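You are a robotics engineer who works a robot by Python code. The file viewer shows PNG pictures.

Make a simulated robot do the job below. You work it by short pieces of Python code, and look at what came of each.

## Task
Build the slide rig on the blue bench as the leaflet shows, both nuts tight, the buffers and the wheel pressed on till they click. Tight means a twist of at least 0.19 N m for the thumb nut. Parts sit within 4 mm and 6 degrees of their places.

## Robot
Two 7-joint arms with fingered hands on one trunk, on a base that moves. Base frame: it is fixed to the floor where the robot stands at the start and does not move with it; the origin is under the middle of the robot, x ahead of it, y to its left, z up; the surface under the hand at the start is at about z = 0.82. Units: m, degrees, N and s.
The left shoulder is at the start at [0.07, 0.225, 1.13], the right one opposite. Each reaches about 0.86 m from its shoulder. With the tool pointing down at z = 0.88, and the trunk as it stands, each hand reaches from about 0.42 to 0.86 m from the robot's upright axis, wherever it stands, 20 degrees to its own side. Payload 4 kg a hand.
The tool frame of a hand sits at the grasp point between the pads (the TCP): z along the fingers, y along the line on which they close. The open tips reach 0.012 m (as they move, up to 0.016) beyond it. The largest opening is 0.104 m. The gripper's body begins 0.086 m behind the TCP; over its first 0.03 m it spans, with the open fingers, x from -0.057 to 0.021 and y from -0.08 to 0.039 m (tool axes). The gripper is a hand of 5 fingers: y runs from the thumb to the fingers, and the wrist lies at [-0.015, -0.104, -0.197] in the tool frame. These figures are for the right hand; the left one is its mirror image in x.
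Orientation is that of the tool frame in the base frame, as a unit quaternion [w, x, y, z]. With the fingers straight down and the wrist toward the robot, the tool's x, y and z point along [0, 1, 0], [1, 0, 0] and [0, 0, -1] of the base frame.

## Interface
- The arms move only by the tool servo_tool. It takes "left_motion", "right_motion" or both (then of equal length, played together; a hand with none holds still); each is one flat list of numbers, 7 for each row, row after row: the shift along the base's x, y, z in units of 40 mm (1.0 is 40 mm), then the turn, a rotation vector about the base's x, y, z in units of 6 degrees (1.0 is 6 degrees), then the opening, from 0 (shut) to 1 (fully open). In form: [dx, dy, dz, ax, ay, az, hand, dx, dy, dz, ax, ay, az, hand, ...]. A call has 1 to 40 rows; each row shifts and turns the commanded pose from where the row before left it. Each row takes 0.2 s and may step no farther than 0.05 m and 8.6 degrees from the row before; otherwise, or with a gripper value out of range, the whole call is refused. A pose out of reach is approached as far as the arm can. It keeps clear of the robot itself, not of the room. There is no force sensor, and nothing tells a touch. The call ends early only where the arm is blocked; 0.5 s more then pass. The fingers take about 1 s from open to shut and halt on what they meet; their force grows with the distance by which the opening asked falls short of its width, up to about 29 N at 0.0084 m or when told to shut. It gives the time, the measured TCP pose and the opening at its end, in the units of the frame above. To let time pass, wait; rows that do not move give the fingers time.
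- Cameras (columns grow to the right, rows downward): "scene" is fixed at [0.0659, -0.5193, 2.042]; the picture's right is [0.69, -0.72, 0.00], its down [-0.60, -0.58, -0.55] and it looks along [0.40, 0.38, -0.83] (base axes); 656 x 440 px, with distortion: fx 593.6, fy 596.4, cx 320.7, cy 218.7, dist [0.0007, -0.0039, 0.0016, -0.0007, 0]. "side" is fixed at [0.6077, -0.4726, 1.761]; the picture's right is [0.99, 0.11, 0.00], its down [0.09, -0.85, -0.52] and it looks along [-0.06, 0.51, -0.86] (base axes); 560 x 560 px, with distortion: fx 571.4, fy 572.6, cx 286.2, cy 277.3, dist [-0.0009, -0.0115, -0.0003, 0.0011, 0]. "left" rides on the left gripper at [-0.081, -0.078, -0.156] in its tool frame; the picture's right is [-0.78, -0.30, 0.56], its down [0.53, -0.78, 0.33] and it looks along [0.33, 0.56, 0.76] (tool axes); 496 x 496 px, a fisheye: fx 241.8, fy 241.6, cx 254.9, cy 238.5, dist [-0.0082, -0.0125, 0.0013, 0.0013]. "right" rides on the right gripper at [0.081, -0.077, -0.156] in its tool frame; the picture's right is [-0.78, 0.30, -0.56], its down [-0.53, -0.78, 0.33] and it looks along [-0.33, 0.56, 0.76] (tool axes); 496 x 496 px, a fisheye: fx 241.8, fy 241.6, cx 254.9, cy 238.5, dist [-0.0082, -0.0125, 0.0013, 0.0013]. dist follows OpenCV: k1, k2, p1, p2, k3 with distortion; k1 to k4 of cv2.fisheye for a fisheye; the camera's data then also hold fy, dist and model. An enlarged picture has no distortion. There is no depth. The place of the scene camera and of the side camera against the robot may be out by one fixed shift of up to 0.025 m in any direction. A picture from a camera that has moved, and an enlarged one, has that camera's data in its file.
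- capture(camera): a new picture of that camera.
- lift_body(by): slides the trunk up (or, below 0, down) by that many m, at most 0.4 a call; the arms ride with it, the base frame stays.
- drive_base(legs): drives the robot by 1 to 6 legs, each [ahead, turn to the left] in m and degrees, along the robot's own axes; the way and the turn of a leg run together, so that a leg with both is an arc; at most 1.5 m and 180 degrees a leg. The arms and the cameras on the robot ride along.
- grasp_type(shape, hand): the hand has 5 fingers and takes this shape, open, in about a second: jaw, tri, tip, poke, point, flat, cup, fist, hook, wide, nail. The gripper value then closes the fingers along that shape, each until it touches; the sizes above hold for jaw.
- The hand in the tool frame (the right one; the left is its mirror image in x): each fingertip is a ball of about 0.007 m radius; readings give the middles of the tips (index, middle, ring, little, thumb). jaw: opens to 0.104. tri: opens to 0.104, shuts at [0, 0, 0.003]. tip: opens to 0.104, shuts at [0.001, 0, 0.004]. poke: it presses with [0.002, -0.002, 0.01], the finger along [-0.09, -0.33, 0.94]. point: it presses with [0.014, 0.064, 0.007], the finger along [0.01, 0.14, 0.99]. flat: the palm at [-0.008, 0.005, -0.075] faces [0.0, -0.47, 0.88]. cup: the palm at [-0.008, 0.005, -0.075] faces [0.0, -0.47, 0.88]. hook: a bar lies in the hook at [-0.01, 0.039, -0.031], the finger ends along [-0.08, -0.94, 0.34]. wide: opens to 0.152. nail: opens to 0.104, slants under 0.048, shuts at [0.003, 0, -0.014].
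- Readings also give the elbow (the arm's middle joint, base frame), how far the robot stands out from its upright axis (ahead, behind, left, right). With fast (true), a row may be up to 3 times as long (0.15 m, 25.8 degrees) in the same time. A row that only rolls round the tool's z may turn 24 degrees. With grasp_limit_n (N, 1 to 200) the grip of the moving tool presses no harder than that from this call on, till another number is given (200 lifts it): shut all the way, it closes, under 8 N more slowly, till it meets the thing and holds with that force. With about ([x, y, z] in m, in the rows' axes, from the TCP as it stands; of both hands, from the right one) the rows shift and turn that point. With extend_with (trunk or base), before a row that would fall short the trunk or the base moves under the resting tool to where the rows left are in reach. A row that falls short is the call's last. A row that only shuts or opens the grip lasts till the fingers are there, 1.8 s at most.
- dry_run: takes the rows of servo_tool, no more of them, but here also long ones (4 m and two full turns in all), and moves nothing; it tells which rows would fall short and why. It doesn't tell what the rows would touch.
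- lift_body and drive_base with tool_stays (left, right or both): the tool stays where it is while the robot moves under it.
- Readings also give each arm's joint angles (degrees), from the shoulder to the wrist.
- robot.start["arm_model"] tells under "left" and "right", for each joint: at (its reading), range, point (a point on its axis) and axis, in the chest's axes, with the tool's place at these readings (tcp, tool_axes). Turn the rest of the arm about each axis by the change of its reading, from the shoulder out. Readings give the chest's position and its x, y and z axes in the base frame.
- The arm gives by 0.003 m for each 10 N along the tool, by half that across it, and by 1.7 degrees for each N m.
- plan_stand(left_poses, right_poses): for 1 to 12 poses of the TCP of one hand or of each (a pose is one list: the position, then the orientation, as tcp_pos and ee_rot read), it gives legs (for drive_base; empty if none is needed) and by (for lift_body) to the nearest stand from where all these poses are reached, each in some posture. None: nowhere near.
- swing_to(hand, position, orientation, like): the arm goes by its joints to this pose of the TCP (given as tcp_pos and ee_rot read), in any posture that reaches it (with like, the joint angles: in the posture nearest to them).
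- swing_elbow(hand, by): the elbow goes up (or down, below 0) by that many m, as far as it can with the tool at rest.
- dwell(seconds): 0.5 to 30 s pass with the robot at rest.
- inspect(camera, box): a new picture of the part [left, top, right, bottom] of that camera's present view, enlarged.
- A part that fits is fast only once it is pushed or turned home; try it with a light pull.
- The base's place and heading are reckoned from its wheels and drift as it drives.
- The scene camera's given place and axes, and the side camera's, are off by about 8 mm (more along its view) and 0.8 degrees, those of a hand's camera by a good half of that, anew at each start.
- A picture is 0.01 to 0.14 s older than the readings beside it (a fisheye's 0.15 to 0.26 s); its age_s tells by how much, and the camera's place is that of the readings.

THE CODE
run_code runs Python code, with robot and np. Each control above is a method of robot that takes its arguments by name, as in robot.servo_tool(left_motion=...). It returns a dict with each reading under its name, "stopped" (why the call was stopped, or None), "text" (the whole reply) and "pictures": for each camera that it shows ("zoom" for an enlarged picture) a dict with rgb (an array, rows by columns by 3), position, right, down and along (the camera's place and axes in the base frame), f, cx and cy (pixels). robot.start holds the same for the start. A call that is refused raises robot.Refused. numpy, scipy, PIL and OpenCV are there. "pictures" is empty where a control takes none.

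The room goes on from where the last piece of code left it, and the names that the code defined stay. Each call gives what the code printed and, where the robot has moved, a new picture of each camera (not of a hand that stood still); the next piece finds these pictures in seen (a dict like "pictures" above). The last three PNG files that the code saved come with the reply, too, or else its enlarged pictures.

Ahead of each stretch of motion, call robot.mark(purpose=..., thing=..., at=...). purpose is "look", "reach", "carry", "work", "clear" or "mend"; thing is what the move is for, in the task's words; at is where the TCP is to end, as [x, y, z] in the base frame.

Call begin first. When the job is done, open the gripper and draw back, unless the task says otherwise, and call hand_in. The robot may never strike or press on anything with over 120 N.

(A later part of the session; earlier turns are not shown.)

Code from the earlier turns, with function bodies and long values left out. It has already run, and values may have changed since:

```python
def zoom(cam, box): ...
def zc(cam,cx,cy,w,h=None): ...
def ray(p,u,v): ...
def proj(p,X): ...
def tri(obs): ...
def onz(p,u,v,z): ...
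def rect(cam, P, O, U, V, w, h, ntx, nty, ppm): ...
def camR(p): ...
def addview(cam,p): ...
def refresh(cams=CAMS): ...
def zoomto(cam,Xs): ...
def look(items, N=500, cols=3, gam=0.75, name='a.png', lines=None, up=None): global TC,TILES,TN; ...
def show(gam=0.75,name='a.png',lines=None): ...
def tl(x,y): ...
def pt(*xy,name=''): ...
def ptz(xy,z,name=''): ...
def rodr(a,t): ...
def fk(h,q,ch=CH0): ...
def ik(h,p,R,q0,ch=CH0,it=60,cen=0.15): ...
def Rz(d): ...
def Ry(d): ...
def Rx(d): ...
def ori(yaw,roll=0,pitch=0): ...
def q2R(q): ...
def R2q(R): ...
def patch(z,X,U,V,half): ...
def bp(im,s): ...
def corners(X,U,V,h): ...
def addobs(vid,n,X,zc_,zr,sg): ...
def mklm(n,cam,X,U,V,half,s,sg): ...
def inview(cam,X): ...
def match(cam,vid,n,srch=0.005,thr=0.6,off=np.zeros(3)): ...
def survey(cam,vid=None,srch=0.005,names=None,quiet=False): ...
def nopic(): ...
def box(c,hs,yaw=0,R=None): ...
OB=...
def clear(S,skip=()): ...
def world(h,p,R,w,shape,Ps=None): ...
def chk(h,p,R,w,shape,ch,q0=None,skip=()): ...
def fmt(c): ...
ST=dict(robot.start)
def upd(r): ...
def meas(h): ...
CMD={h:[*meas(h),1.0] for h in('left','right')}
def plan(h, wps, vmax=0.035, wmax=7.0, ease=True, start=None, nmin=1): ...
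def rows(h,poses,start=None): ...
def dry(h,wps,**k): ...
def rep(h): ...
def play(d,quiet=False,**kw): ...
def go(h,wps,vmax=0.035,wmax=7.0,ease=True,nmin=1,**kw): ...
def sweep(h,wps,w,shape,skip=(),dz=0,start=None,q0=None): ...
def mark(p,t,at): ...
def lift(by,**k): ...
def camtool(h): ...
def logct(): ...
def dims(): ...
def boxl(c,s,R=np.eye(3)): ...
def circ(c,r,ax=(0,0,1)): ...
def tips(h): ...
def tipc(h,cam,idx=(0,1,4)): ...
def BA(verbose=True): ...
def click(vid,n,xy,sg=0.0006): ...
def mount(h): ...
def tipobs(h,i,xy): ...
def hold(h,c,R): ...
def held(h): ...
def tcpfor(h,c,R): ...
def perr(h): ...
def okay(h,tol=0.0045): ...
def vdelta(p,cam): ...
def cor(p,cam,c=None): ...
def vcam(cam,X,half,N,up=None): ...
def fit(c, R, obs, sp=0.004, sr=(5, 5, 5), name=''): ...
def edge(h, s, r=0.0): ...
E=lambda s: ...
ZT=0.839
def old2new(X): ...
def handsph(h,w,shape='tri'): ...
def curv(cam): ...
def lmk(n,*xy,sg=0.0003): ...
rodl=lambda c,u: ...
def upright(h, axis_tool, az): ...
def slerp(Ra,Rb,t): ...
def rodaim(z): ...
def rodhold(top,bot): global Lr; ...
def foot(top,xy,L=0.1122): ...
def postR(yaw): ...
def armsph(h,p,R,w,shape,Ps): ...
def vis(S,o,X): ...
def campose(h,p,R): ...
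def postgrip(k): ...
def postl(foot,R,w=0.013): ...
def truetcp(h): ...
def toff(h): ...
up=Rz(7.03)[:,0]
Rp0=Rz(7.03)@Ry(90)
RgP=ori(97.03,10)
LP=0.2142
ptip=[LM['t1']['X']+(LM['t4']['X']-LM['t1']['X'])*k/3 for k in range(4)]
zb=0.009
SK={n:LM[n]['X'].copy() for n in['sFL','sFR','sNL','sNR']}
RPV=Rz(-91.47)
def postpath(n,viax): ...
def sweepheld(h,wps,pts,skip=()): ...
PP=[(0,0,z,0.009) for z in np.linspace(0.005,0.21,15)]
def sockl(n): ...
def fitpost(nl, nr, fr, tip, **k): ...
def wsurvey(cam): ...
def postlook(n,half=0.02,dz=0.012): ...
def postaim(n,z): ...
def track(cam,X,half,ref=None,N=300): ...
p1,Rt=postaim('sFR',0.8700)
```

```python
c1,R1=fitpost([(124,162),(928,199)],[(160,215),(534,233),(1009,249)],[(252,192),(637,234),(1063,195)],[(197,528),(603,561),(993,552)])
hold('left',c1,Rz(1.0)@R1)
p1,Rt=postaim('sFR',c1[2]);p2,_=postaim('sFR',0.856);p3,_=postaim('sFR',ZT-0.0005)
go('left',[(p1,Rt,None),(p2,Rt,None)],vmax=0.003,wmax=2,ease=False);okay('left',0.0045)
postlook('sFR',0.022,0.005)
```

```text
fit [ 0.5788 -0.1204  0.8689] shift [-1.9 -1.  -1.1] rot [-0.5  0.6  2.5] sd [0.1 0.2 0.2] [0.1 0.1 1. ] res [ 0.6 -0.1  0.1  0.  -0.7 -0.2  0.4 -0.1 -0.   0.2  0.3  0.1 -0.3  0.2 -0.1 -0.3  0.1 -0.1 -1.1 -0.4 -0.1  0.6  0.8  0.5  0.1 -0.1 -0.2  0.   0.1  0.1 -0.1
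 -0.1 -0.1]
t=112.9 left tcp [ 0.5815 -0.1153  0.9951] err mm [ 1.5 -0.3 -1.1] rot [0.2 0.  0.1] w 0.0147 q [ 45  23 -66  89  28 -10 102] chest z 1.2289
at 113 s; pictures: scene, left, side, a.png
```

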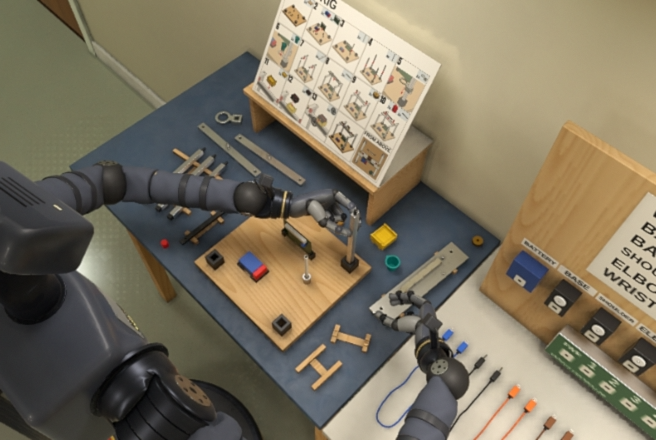

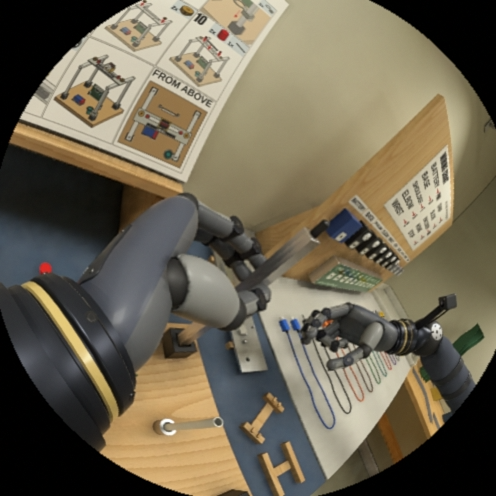

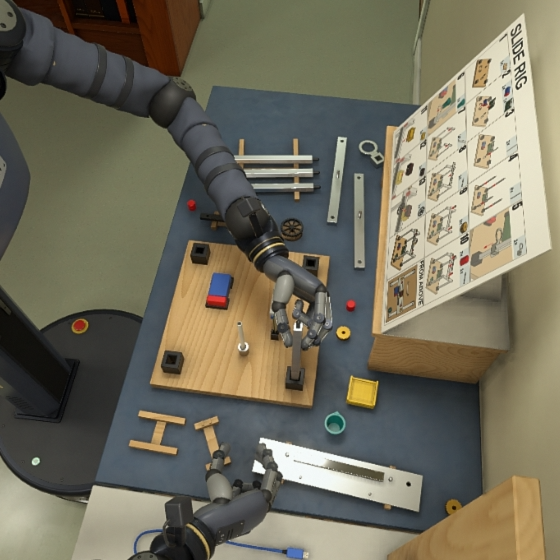

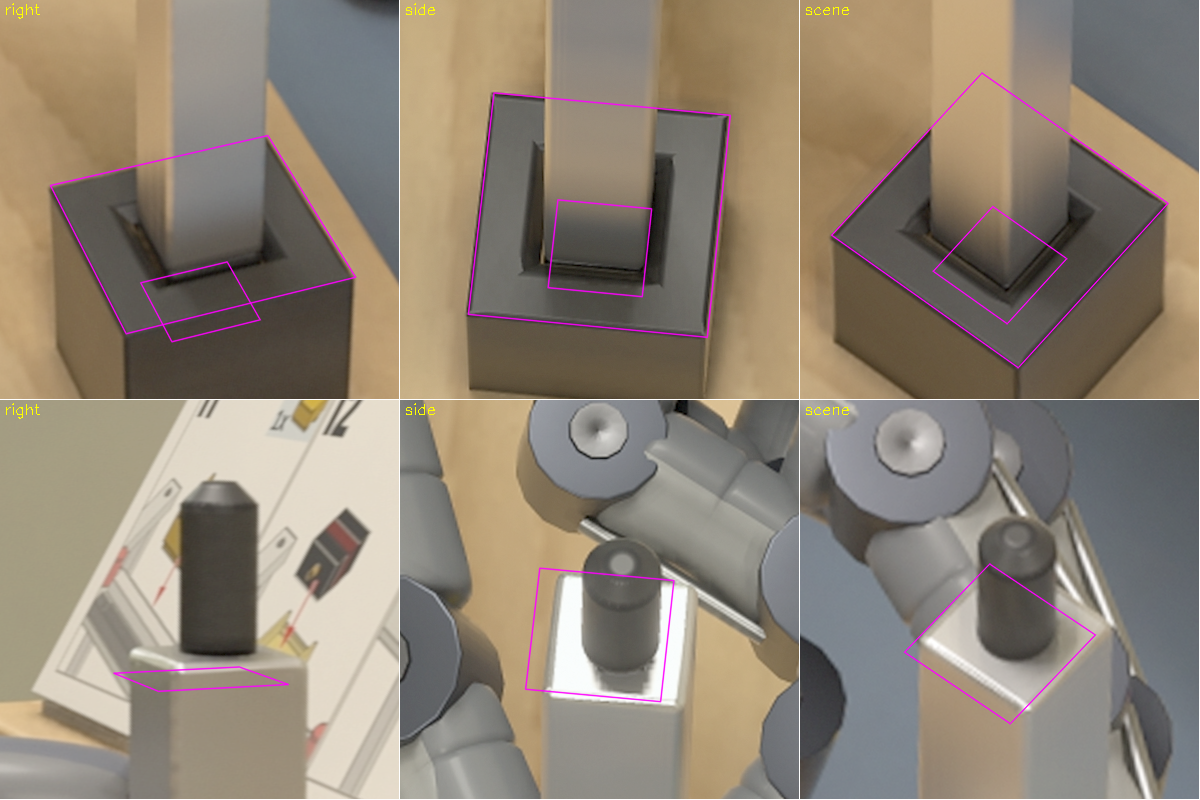

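```python
p3=p3+[-0.0015,-0.0005,-0.002]
go('left',[(p3,Rt,None)],vmax=0.005,ease=False)
refresh();wsurvey('right')
def tiplook(ns,cams=('right','side','scene'),N=300):
    look([(cm,[*SK[n][:2],ZT+LP-0.005],0.016) for n in ns for cm in cams],N=N,cols=len(cams),lines=sum([postl(np.array([*SK[n][:2],ZT]),RPV,0.012)[1:2]+[[[*SK[n][:2],ZT+LP]]] for n in ns],[]),gam=0.6,up=np.array([0,0,1.]))
tiplook(['sFR'])
```

```text
t=114.2 left tcp [ 0.5783 -0.1164  0.9792] err mm [-0.2 -0.9  2.5] rot [ 0.  -0.2  0. ] w 0.0143 q [ 43  22 -66  87  28  -7 101] chest z 1.2301
right 34 matched 11
at 114 s; pictures: scene, left, side, a.png
```

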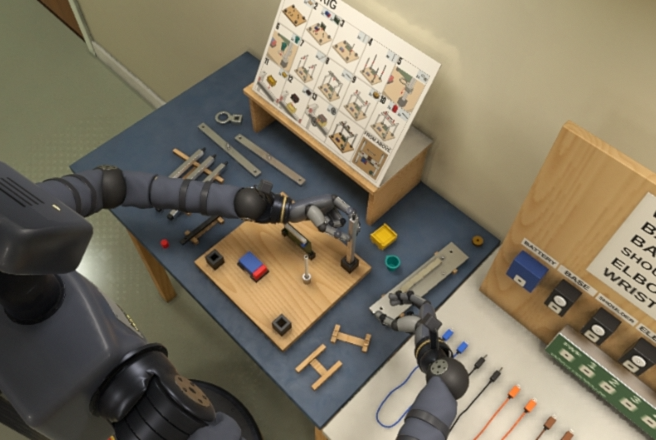

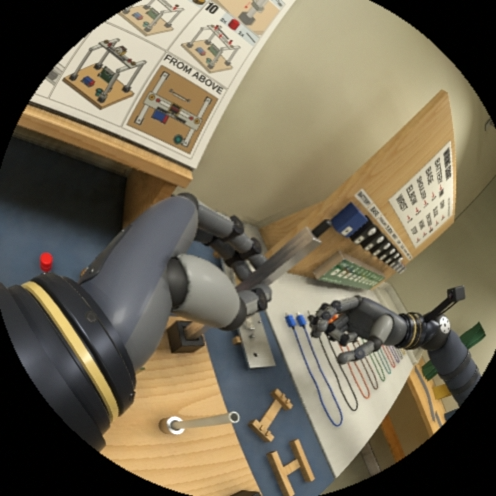

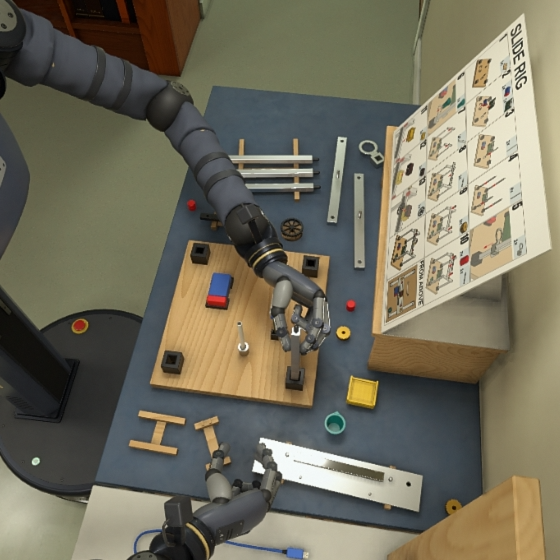

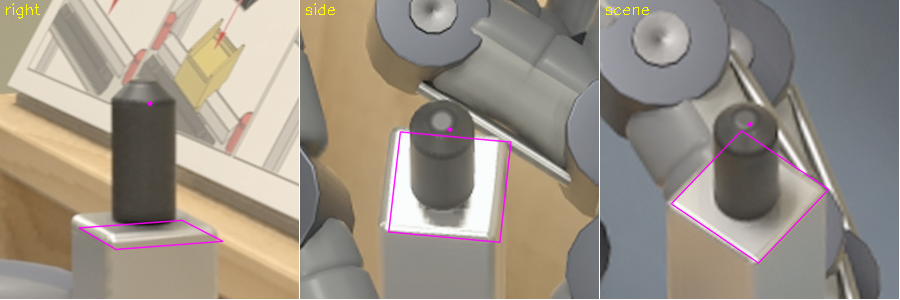

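```python
def postgrip(k): return ptip[k]-up*(LP-0.128)+[0,0,0.0033]-np.array([-0.0008,0.0018,0.0009])
def postrelease(n,k):
    p,R=CMD['left'][:2];mark('clear','post',p+[0,0.06,0.02])
    go('left',[(p+[0,0,0.002],None,0.33)],nmin=3,ease=False,quiet=True)
    OB['p'+n]=box([*SK[n][:2],ZT+0.108],[0.007,0.007,0.108],-1.47)
    w0=[(p+[0,0.035,0.005],None,0.33),(p+[0,0.07,0.03],None,0.33)]
    if k is None: return w0
    pg=postgrip(k);mark('reach','post',pg)
    return w0+[([0.5*(p[0]+0.5),0.26,1.03],slerp(R,RgP,0.5),0.3),(pg+[0,0,0.08],RgP,0.27),(pg+[0,0,0.035],RgP,0.24)]
wp=postrelease('sFR',2);sweep('left',wp,0.035,'tri');dry('left',wp)
go('left',wp)
def picklook(k):
    refresh();logct()
    look([('left',ptip[k]-up*0.05,0.06),('side',ptip[k]-up*0.2,0.05),('scene',ptip[k]-up*0.2,0.05)],N=400,lines=sum([postl(t-up*LP,Rp0,0.012) for t in ptip[:k+1]],[]))
picklook(2)
```

```text
sweep left clear (0.0184, 'psFR', 0, 0) margin 16 err 0.0 q [  88.   46. -115.   89.   73.  -98.  139.]
10 every row is in reach
left fingertips at the last pose, as now bent (base frame): [[0.498, 0.404, 0.871], [0.481, 0.402, 0.874], [0.479, 0.371, 0.935], [0.47, 0.37, 0.945], [0.496, 0.355, 0.873]]
t=121.5 left tcp [0.4945 0.3798 0.8752] err mm [ 0.2  0.7 -0.8] rot [-0.3 -0.1 -0.2] w 0.0259 q [  74   49  -94   89   61 -107  135] chest z 1.2314
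at 122 s; pictures: scene, left, side, a.png
```

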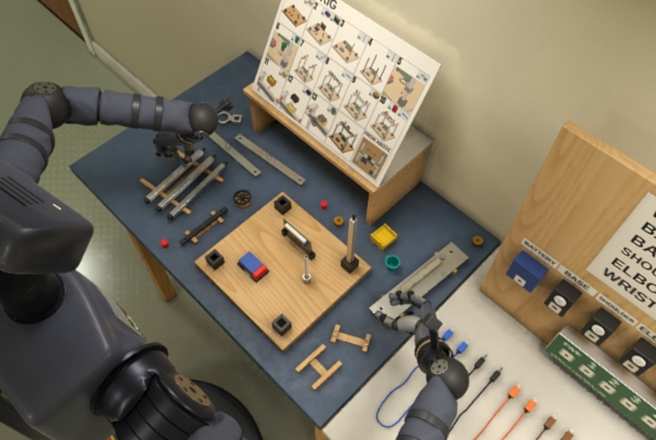

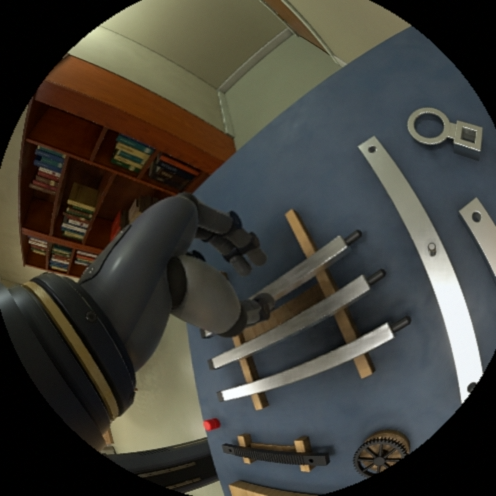

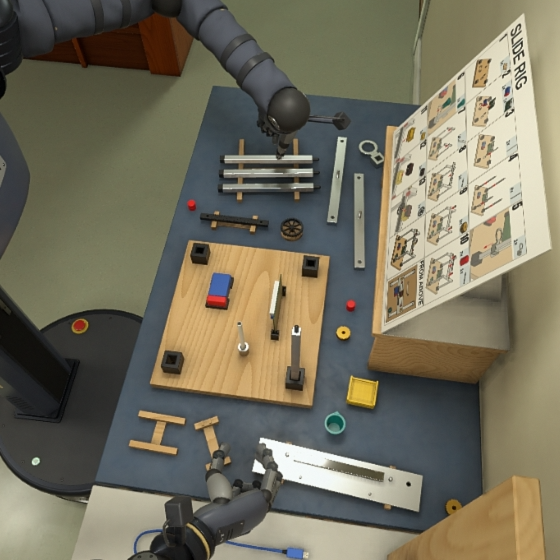

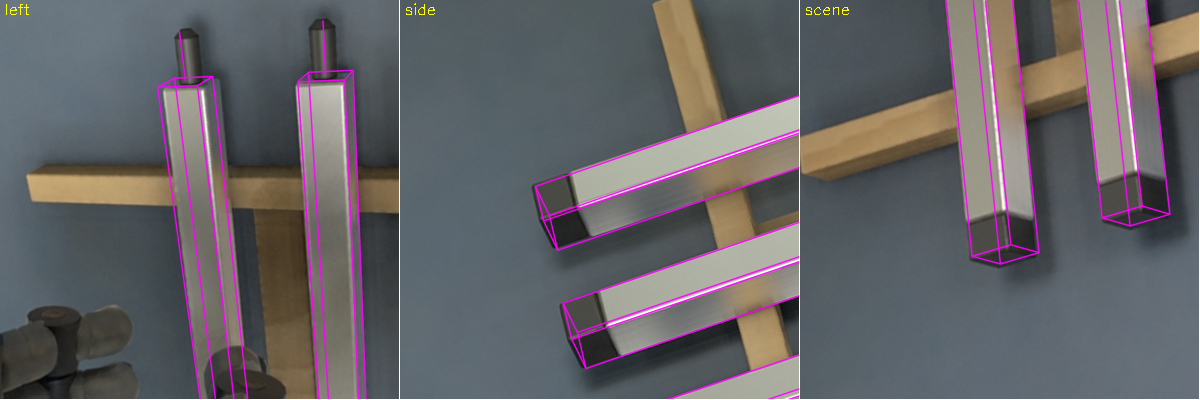

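```python
def postpick(k,n):
    pg=postgrip(k)
    go('left',[(pg,RgP,0.24)],vmax=0.012,quiet=True);okay('left')
    go('left',[(None,None,0.03)],grasp_limit_n=10);print(ST['left_fingertips'])
    hold('left',ptip[k]-up*LP,Rp0);mark('carry','post',[*SK[n][:2],0.967])
    go('left',[(pg+[0,0,0.035],None,None)],vmax=0.012)
    refresh();c,R=held('left')
    look([(cm,X,0.02) for X in(c,c+R[:,2]*0.205) for cm in['left','side','scene']],N=300,lines=postl(c,R,0.012))
postpick(2,'sNR')
def postpath(n,viax):
    s=SK[n];p1,Rt=tcpfor('left',[s[0],s[1],0.88],RPV);R0_=CMD['left'][1];p0=CMD['left'][0]
    return [(p0+[0.0,-0.01,0.05],slerp(R0_,Rt,0.08),None),([0.5*(p0[0]+viax)+0.02,0.5*(p0[1]+max(0.16,s[1]+0.1)),1.02],slerp(R0_,Rt,0.55),None),([viax,max(0.06,s[1]+0.05),1.05],Rt,None),(p1+[0,0.004,0.035],Rt,None),(p1,Rt,None)]
wp=postpath('sNR',0.39);sweep('left',wp,0.012,'tri');sweepheld('left',wp,PP);dry('left',wp+[(wp[-1][0]-[0,0,0.04],None,None)])
```

```text
t=124.1 left tcp [0.4925 0.3808 0.8401] err mm [-1.8  1.7 -0.9] rot [-0.3 -0.1 -0.2] w 0.0112 q [  70   48  -94   86   59 -104  136] chest z 1.2314
[[-0.0086, 0.0116, 0.0039], [0.0084, 0.0117, 0.0047], [0.0248, -0.0067, -0.0565], [0.0361, -0.0077, -0.0641], [0.0004, -0.011, 0.002]]
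t=125.5 left tcp [0.4924 0.3789 0.8765] err mm [-1.9 -0.2  0.5] rot [-0.3 -0.1 -0.2] w 0.0083 q [  73   49  -92   89   61 -108  135] chest z 1.2314
sweep left clear (0.0719, 'bench', 0, 0) margin 4 err 0.0 q [  3.  20. -47. 129.  13. -32.  88.]
held clear (0.009, 'sNR', 0, 62)
12 every row is in reach
left fingertips at the last pose, as now bent (base frame): [[0.376, -0.116, 0.977], [0.376, -0.113, 0.96], [0.361, -0.042, 0.956], [0.362, -0.034, 0.945], [0.353, -0.113, 0.969]]
at 126 s; pictures: scene, left, side, a.png
```

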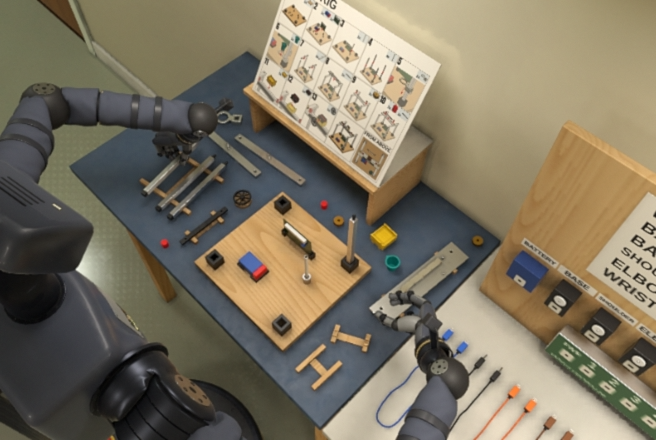

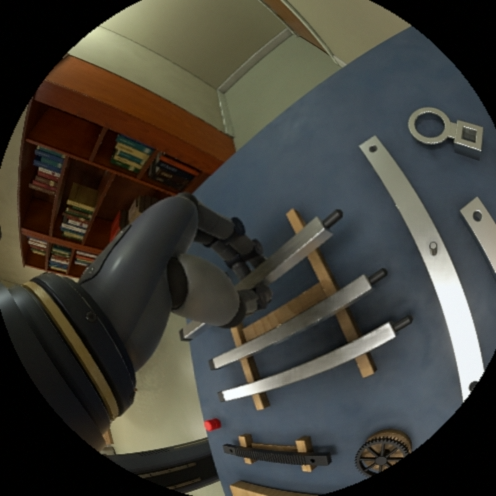

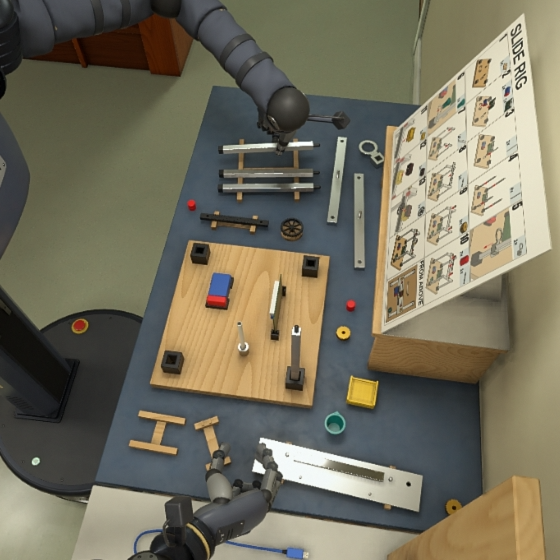

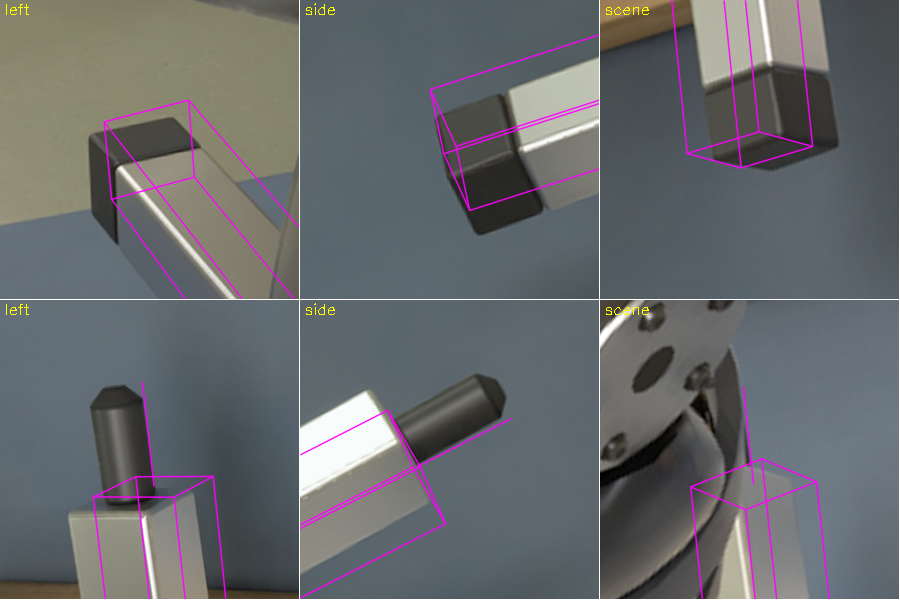

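```python
wp=postpath('sNR',0.43);wp[2]=([0.43,0.03,1.05],wp[2][1],None);sweep('left',wp,0.012,'tri');sweepheld('left',wp,PP)
go('left',wp,vmax=0.032,wmax=6.5);print(ST['left_fingertips']);postlook('sNR',0.022,0.012)
```

```text
sweep left clear (0.0709, 'bench', 0, 0) margin 8 err 0.0 q [  2.  20. -47. 129.  14. -32.  87.]
held clear (0.009, 'sNR', 0, 63)
t=131.4 left tcp [ 0.3644 -0.1104  1.0088] err mm [-1.4  1.1  0.2] rot [0.  0.2 0. ] w 0.0084 q [ 30  34 -75 129 -20 -35 141] chest z 1.2312
[[-0.0095, 0.0108, 0.0028], [0.0076, 0.0114, 0.0038], [0.0247, -0.0034, -0.0646], [0.0364, -0.0052, -0.0714], [-0.0002, -0.0113, 0.003]]
right 35 matched 11
at 131 s; pictures: scene, left, side, a.png
```

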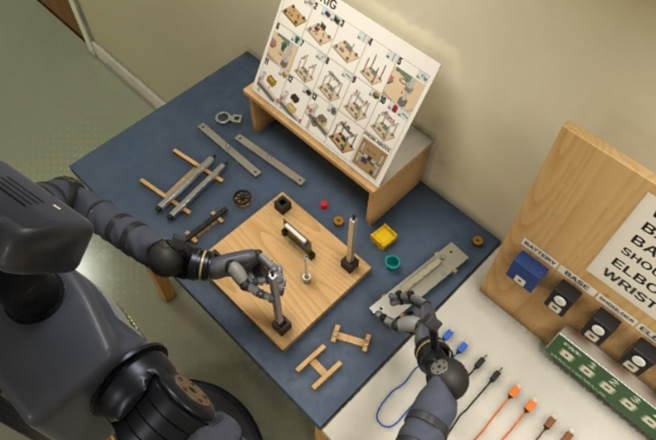

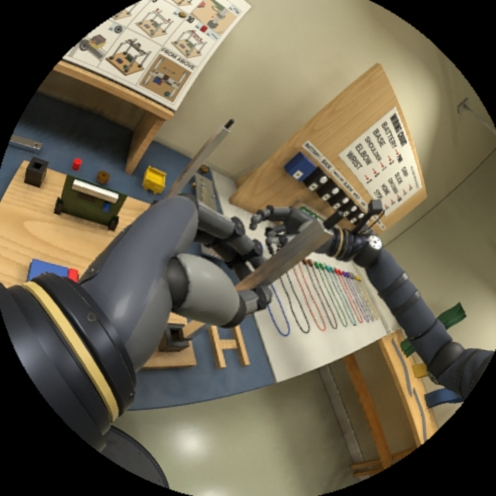

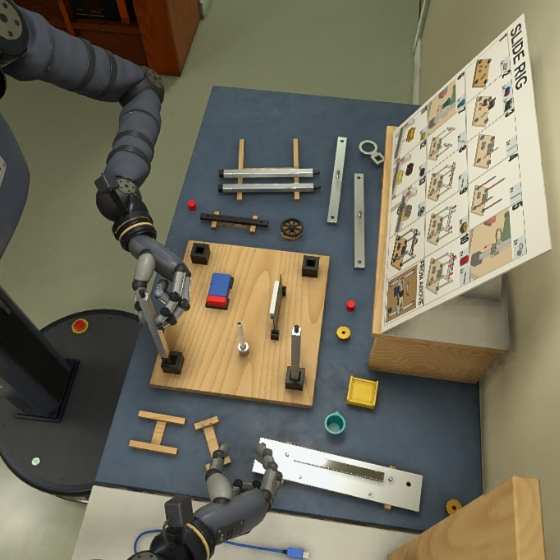

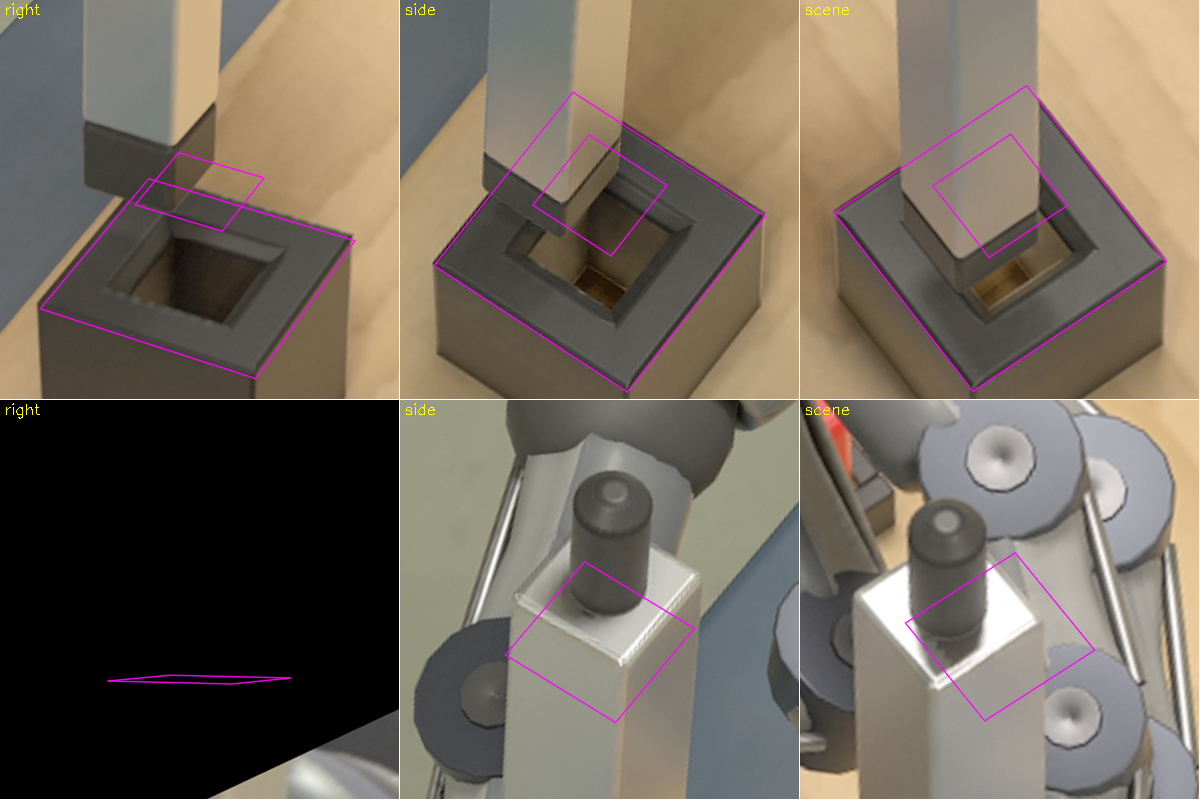

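```python
def fitpost(nl,nr,fr,tip,fl=()):
    h=0.0057;ob=[(p,(-h,-h,zb)) for p in nl]+[(p,(h,-h,zb)) for p in nr]+[(p,(h,h,zb)) for p in fr]+[(p,(-h,h,zb)) for p in fl]+[(p,(0,0,LP+0.0005)) for p in tip]
    c,R=held('left');c1,R1=fit(c,R,ob,sp=0.01,sr=(8,8,8));hold('left',c1,R1);return c1,R1
fitpost([(902,190)],[(85,121),(484,152),(961,258)],[(174,147),(565,203),(1038,212)],[(614,493),(946,522)],[(215,103),(621,134)])
p1,Rt=postaim('sNR',0.8685)
go('left',[(p1,Rt,None)],vmax=0.004,wmax=1.2);postlook('sNR',0.018,0.005)
```

```text
fit [ 0.3616 -0.1161  0.8823] shift [-6.  -2.2  2.3] rot [-1.9  1.1  0.3] sd [0.1 0.2 0.2] [0.1 0.1 0.8] res [ 0.6 -0.1  0.1  0.3 -0.2 -0.4  0.3  0.3  0.   0.2  0.3  0.1 -0.3 -0.4 -0.4 -0.4  0.   0.1  0.2  0.8  0.3 -0.4 -0.2 -0.1 -0.5 -0.4 -0.  -0.2  0.   0.1  0.2
 -0.   0.1]
t=132.9 left tcp [ 0.3703 -0.1122  0.9954] err mm [0.8 1.2 0.5] rot [-0.1  0.3 -0. ] w 0.0084 q [ 30  34 -76 127 -20 -33 140] chest z 1.2312
at 133 s; pictures: scene, left, side, a.png
```

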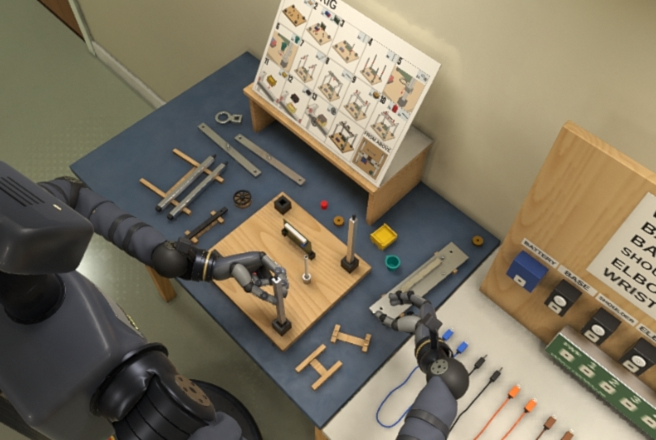

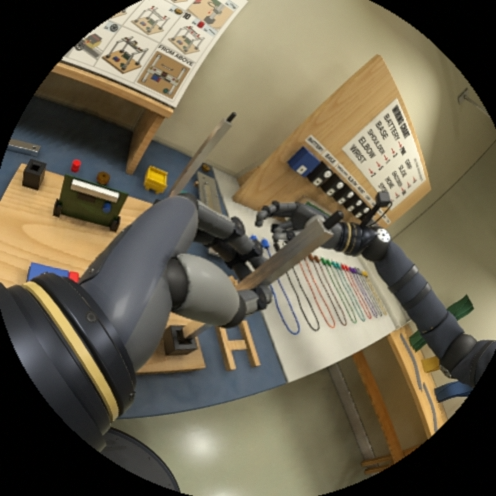

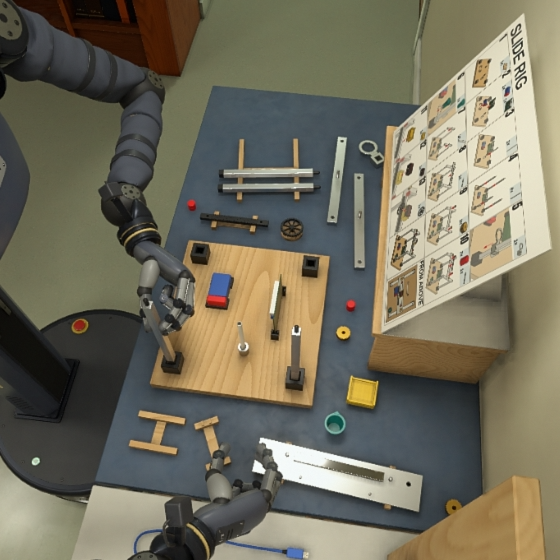

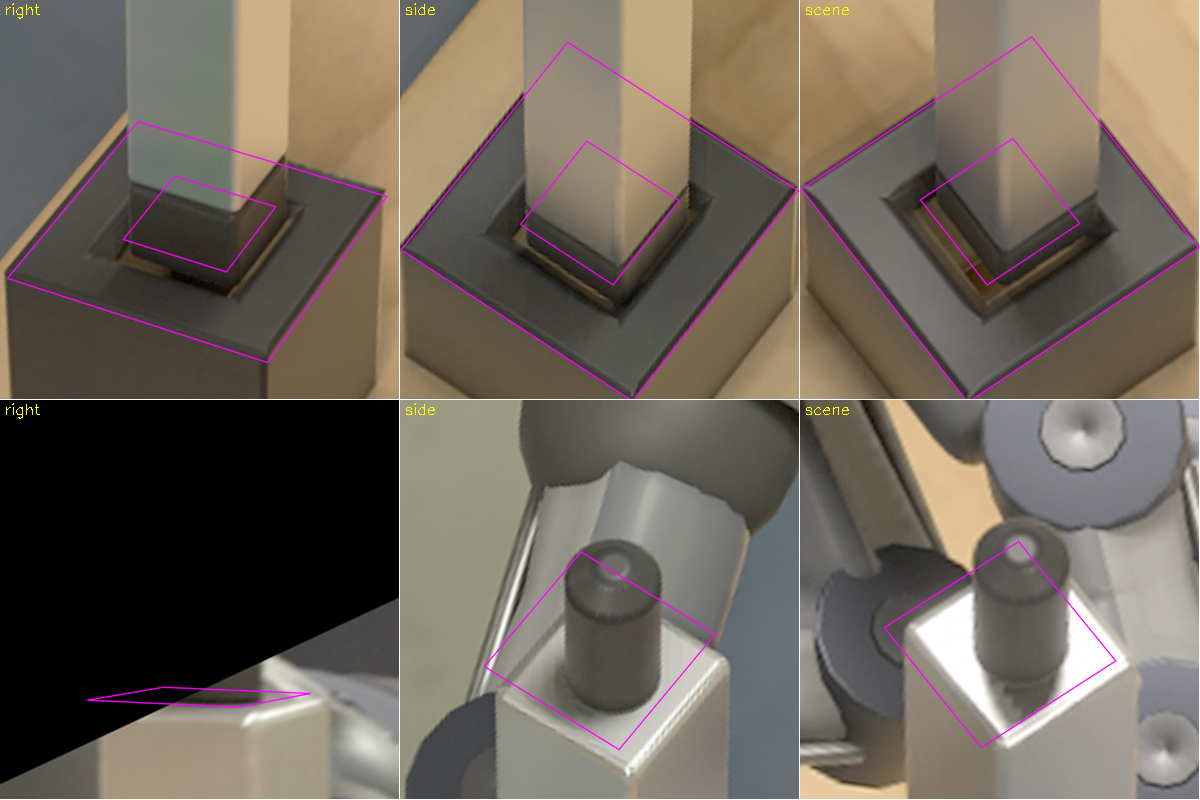

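```python
def postin(n,d):
    p=CMD['left'][0]+np.array([d[0],d[1],0]);c,R=held('left')
    go('left',[(p-[0,0,0.001],None,None),(p-[0,0,0.013],None,None)],vmax=0.003,ease=False);okay('left',0.0045)
    go('left',[(p-[0,0,c[2]-ZT+0.002],None,None)],vmax=0.005,ease=False)
    refresh();wsurvey('right');tiplook([n])
postin('sNR',(-0.0009,0.0002))
```

```text
t=134.2 left tcp [ 0.366  -0.1118  0.982 ] err mm [-2.6  1.4  0.1] rot [-0.1  0.3 -0. ] w 0.0073 q [ 27  33 -75 125 -23 -31 140] chest z 1.2312
t=135.5 left tcp [ 0.3671 -0.1128  0.9667] err mm [-1.5  0.4  3.3] rot [-0.3 -0.1 -0.2] w 0.0073 q [ 25  33 -75 123 -26 -28 142] chest z 1.2312
right 36 matched 11
at 135 s; pictures: scene, left, side, a.png
```

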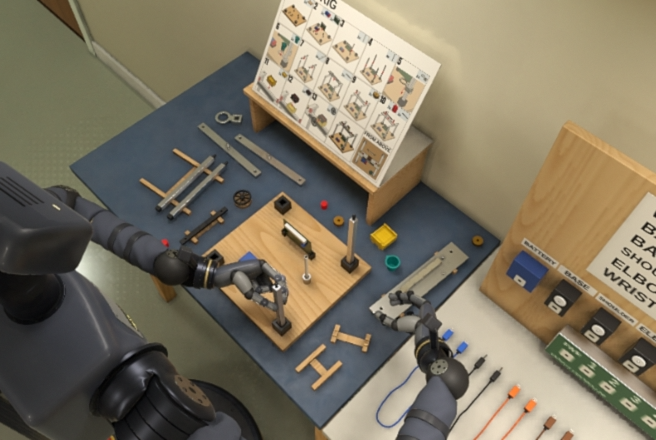

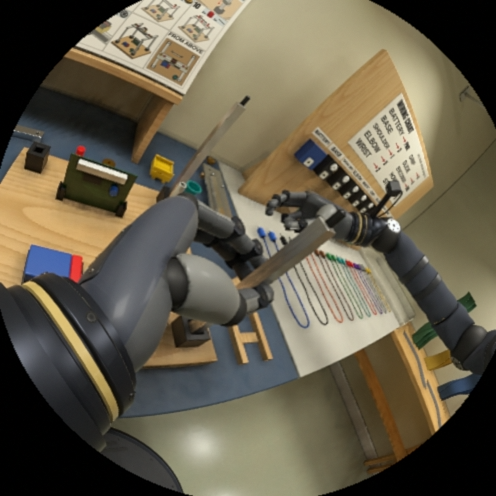

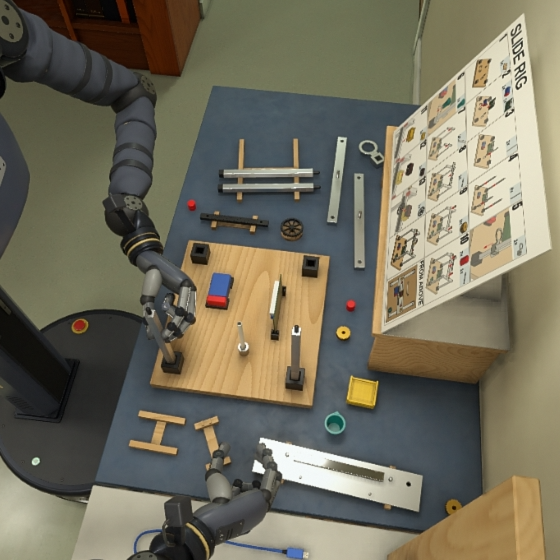

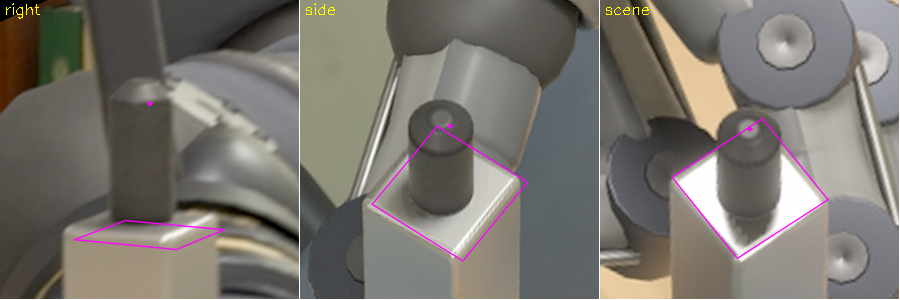

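```python
wp=postrelease('sNR',1);wp[2]=([0.46,0.22,1.01],wp[2][1],0.3);sweep('left',wp,0.035,'tri');dry('left',wp)
go('left',wp);picklook(1)
```

```text
sweep left clear (0.0177, 'psNR', 0, 0) margin 0 err 0.0 q [  89.   41. -117.   88.   76.  -98.  144.]
10 every row is in reach
left fingertips at the last pose, as now bent (base frame): [[0.504, 0.365, 0.871], [0.487, 0.364, 0.874], [0.484, 0.331, 0.935], [0.474, 0.329, 0.944], [0.501, 0.315, 0.873]]
t=142.4 left tcp [0.4988 0.3415 0.8734] err mm [-0.4  2.  -2.6] rot [-0.2 -0.1 -0.1] w 0.024 q [  76   44  -99   88   66 -107  140] chest z 1.2327
at 142 s; pictures: scene, left, side, a.png
```

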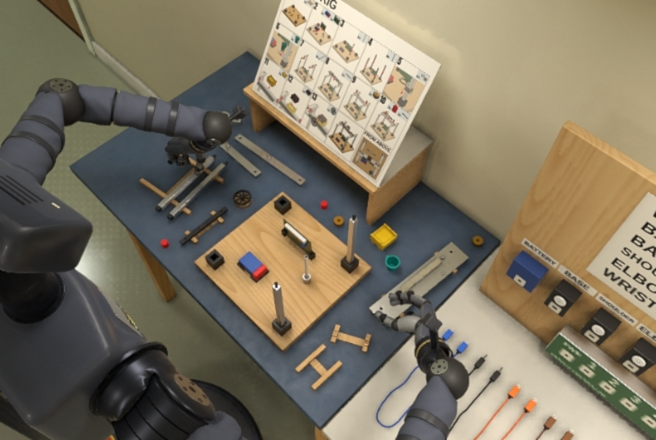

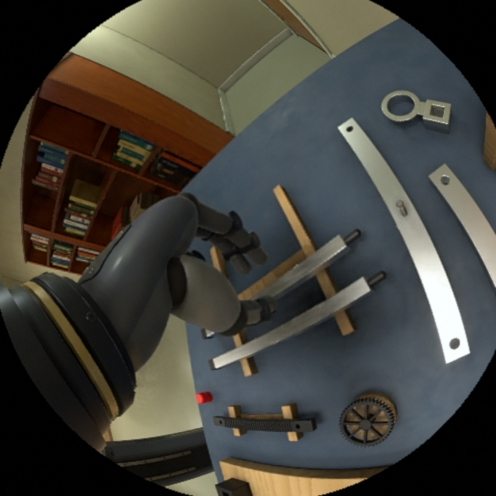

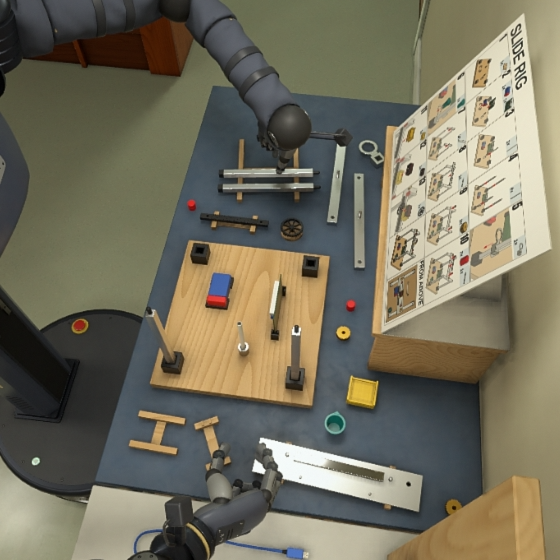

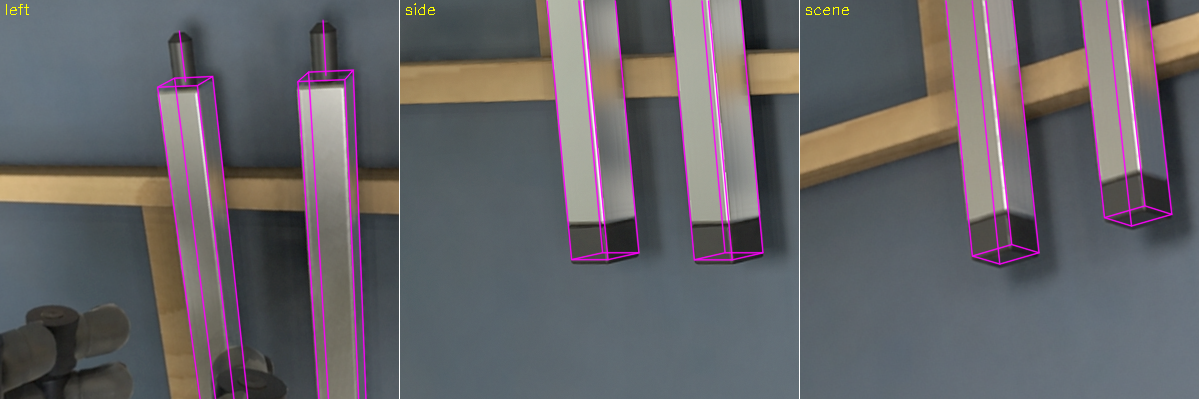

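```python
def postpick2(k,n,viax):
    pg=postgrip(k)
    go('left',[(pg,RgP,0.24)],vmax=0.012,quiet=True);okay('left')
    go('left',[(None,None,0.03)],grasp_limit_n=10)
    assert 0.006<ST['left_grip_width']<0.017
    hold('left',ptip[k]-up*LP+[0.001,-0.001,0],Rp0);mark('carry','post',[*SK[n][:2],0.967])
    s=SK[n];p1,Rt=tcpfor('left',[s[0],s[1],0.88],RPV);R0_=CMD['left'][1]
    wp=[(pg+[0,0,0.03],None,None),(pg+[0.0,-0.005,0.08],slerp(R0_,Rt,0.1),None),([0.5*(pg[0]+viax)+0.01,0.25,1.01],slerp(R0_,Rt,0.58),None),([viax,s[1]+0.02,1.04],Rt,None),(p1,Rt,None)]
    sweep('left',wp,0.012,'tri',skip=['bench']);sweepheld('left',wp,PP,skip=['bench']);dry('left',wp+[(wp[-1][0]-[0,0,0.04],None,None)]);return wp
wp=postpick2(1,'sFL',0.58)
go('left',wp,vmax=0.028,wmax=6.5);postlook('sFL',0.022,0.012)
```

```text
t=145.0 left tcp [0.4993 0.3394 0.8409] err mm [ 0.1 -0.1 -0.1] rot [-0.2 -0.1 -0.1] w 0.0099 q [  73   42  -99   84   63 -104  140] chest z 1.2327
sweep left clear (0.0586, 'shelf', 29, 0) margin 16 err 0.0 q [ 26.  39. -31.  93. 109. -32.  20.]
held clear (0.009, 'sFL', 0, 39)
10 every row is in reach
left fingertips at the last pose, as now bent (base frame): [[0.596, 0.102, 0.976], [0.597, 0.105, 0.958], [0.58, 0.171, 0.953], [0.579, 0.179, 0.944], [0.573, 0.105, 0.967]]
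t=150.5 left tcp [0.586  0.1086 1.0078] err mm [1.  1.3 0.1] rot [ 0.  -0.3 -0.1] w 0.0086 q [ 36  48 -48  93 130 -22   9] chest z 1.2254
right 37 matched 11
at 150 s; pictures: scene, left, side, a.png
```

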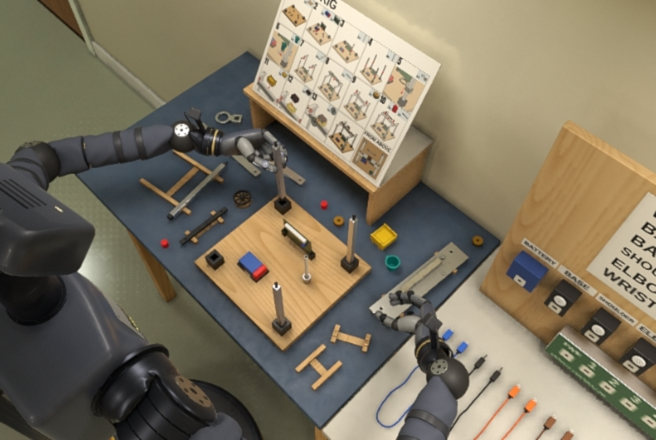

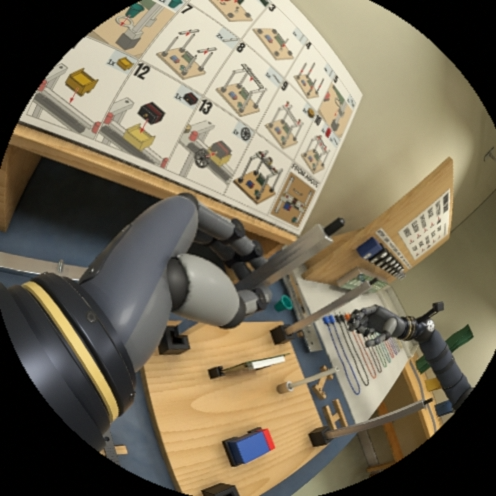

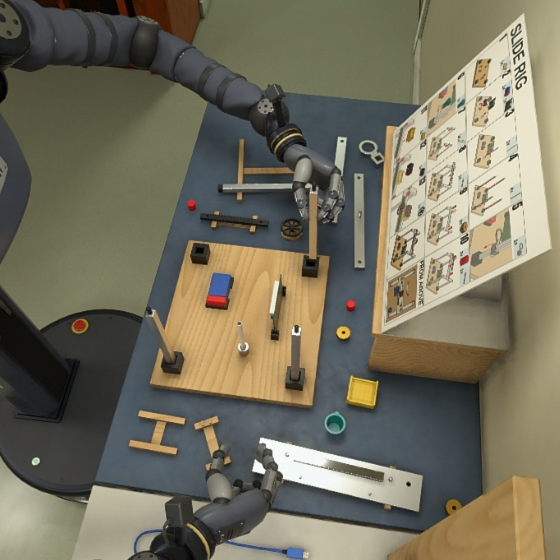

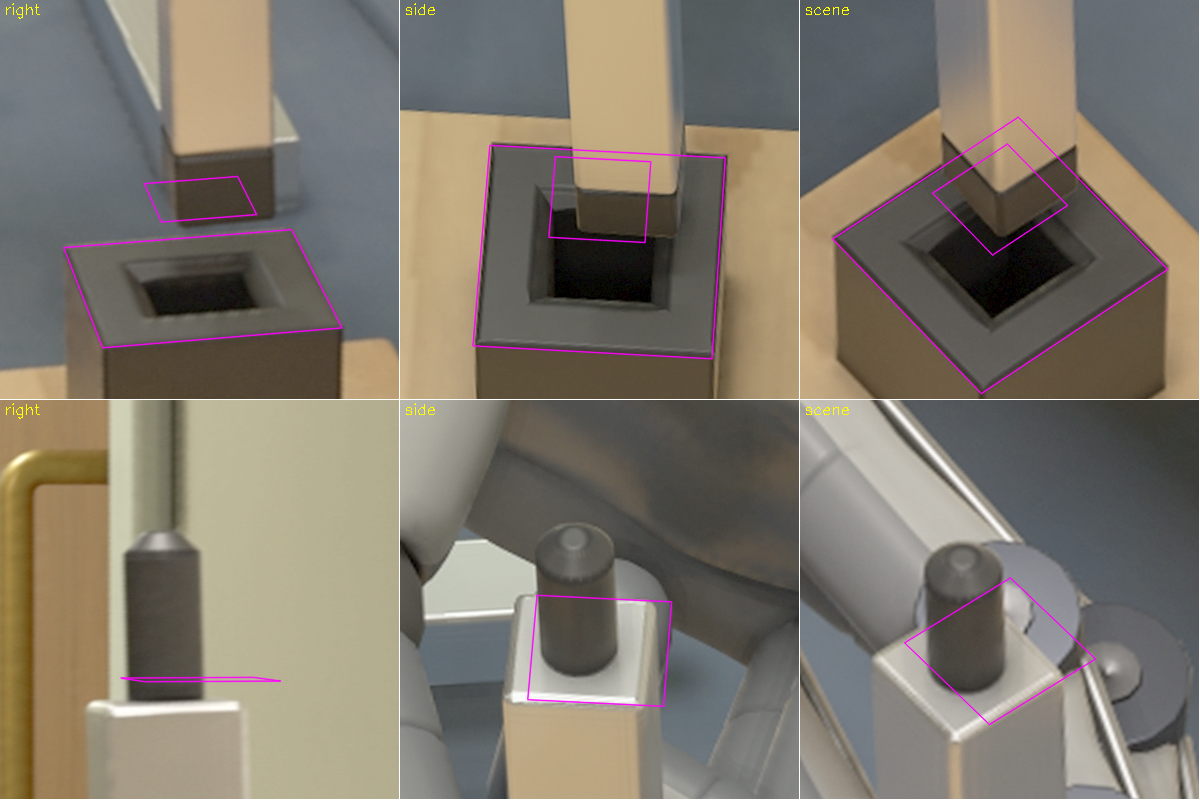

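```python
logct();survey('left',quiet=True);BA();toff('left')
fitpost([(942,133)],[(175,154),(576,188),(1000,194)],[(272,147),(677,192),(1076,144)],[(162,532),(573,540),(962,559)])
p1,Rt=postaim('sFL',0.870)
go('left',[(p1,Rt,None)],vmax=0.004,wmax=1.2);postlook('sFL',0.018,0.005)
```

```text
left 38 matched 16 
obs 481 med 0.08 >1mm: [(3, 'rodS', np.float64(1.2)), (1, 'W5', np.float64(1.2)), (10, 'W5', np.float64(1.0))]
left [-1.8  0.3 -3.2] [ 0.05  0.26 -0.33] sd [0.4 0.5 0.4] | right [0.3 4.5 9.6] [-0.19  0.36  0.21] sd [0.3 0.3 0.4] | sFR [ 0.5807 -0.1196  0.8677] sd [0.6 0.5 1.1]
left true-cmd [0.6 1.5 1.1] read-cmd [1.  1.3 0.1]
 fit [0.5893 0.1073 0.8785] shift [ 3.5  2.4 -1.5] rot [ 0.2 -1.7 -0.9] sd [0.2 0.2 0.2] [0.1 0.1 1.2] res [ 0.1 -0.1  0.   1.  -0.3 -0.3  0.1  0.1  0.   0.   0.2  0.1  0.3 -0.1 -0.1 -1.  -0.1 -0.  -0.5  0.3 -0.1  0.3 -0.1  0.2 -0.3  0.1  0.1  0.1 -0.   0. ]
t=151.5 left tcp [0.5849 0.1056 0.9998] err mm [-0.4  0.3  0.5] rot [ 0.1 -0.3 -0.2] w 0.0086 q [ 36  48 -50  94 130 -21  11] chest z 1.2254
right 39 matched 11
at 151 s; pictures: scene, left, side, a.png
```

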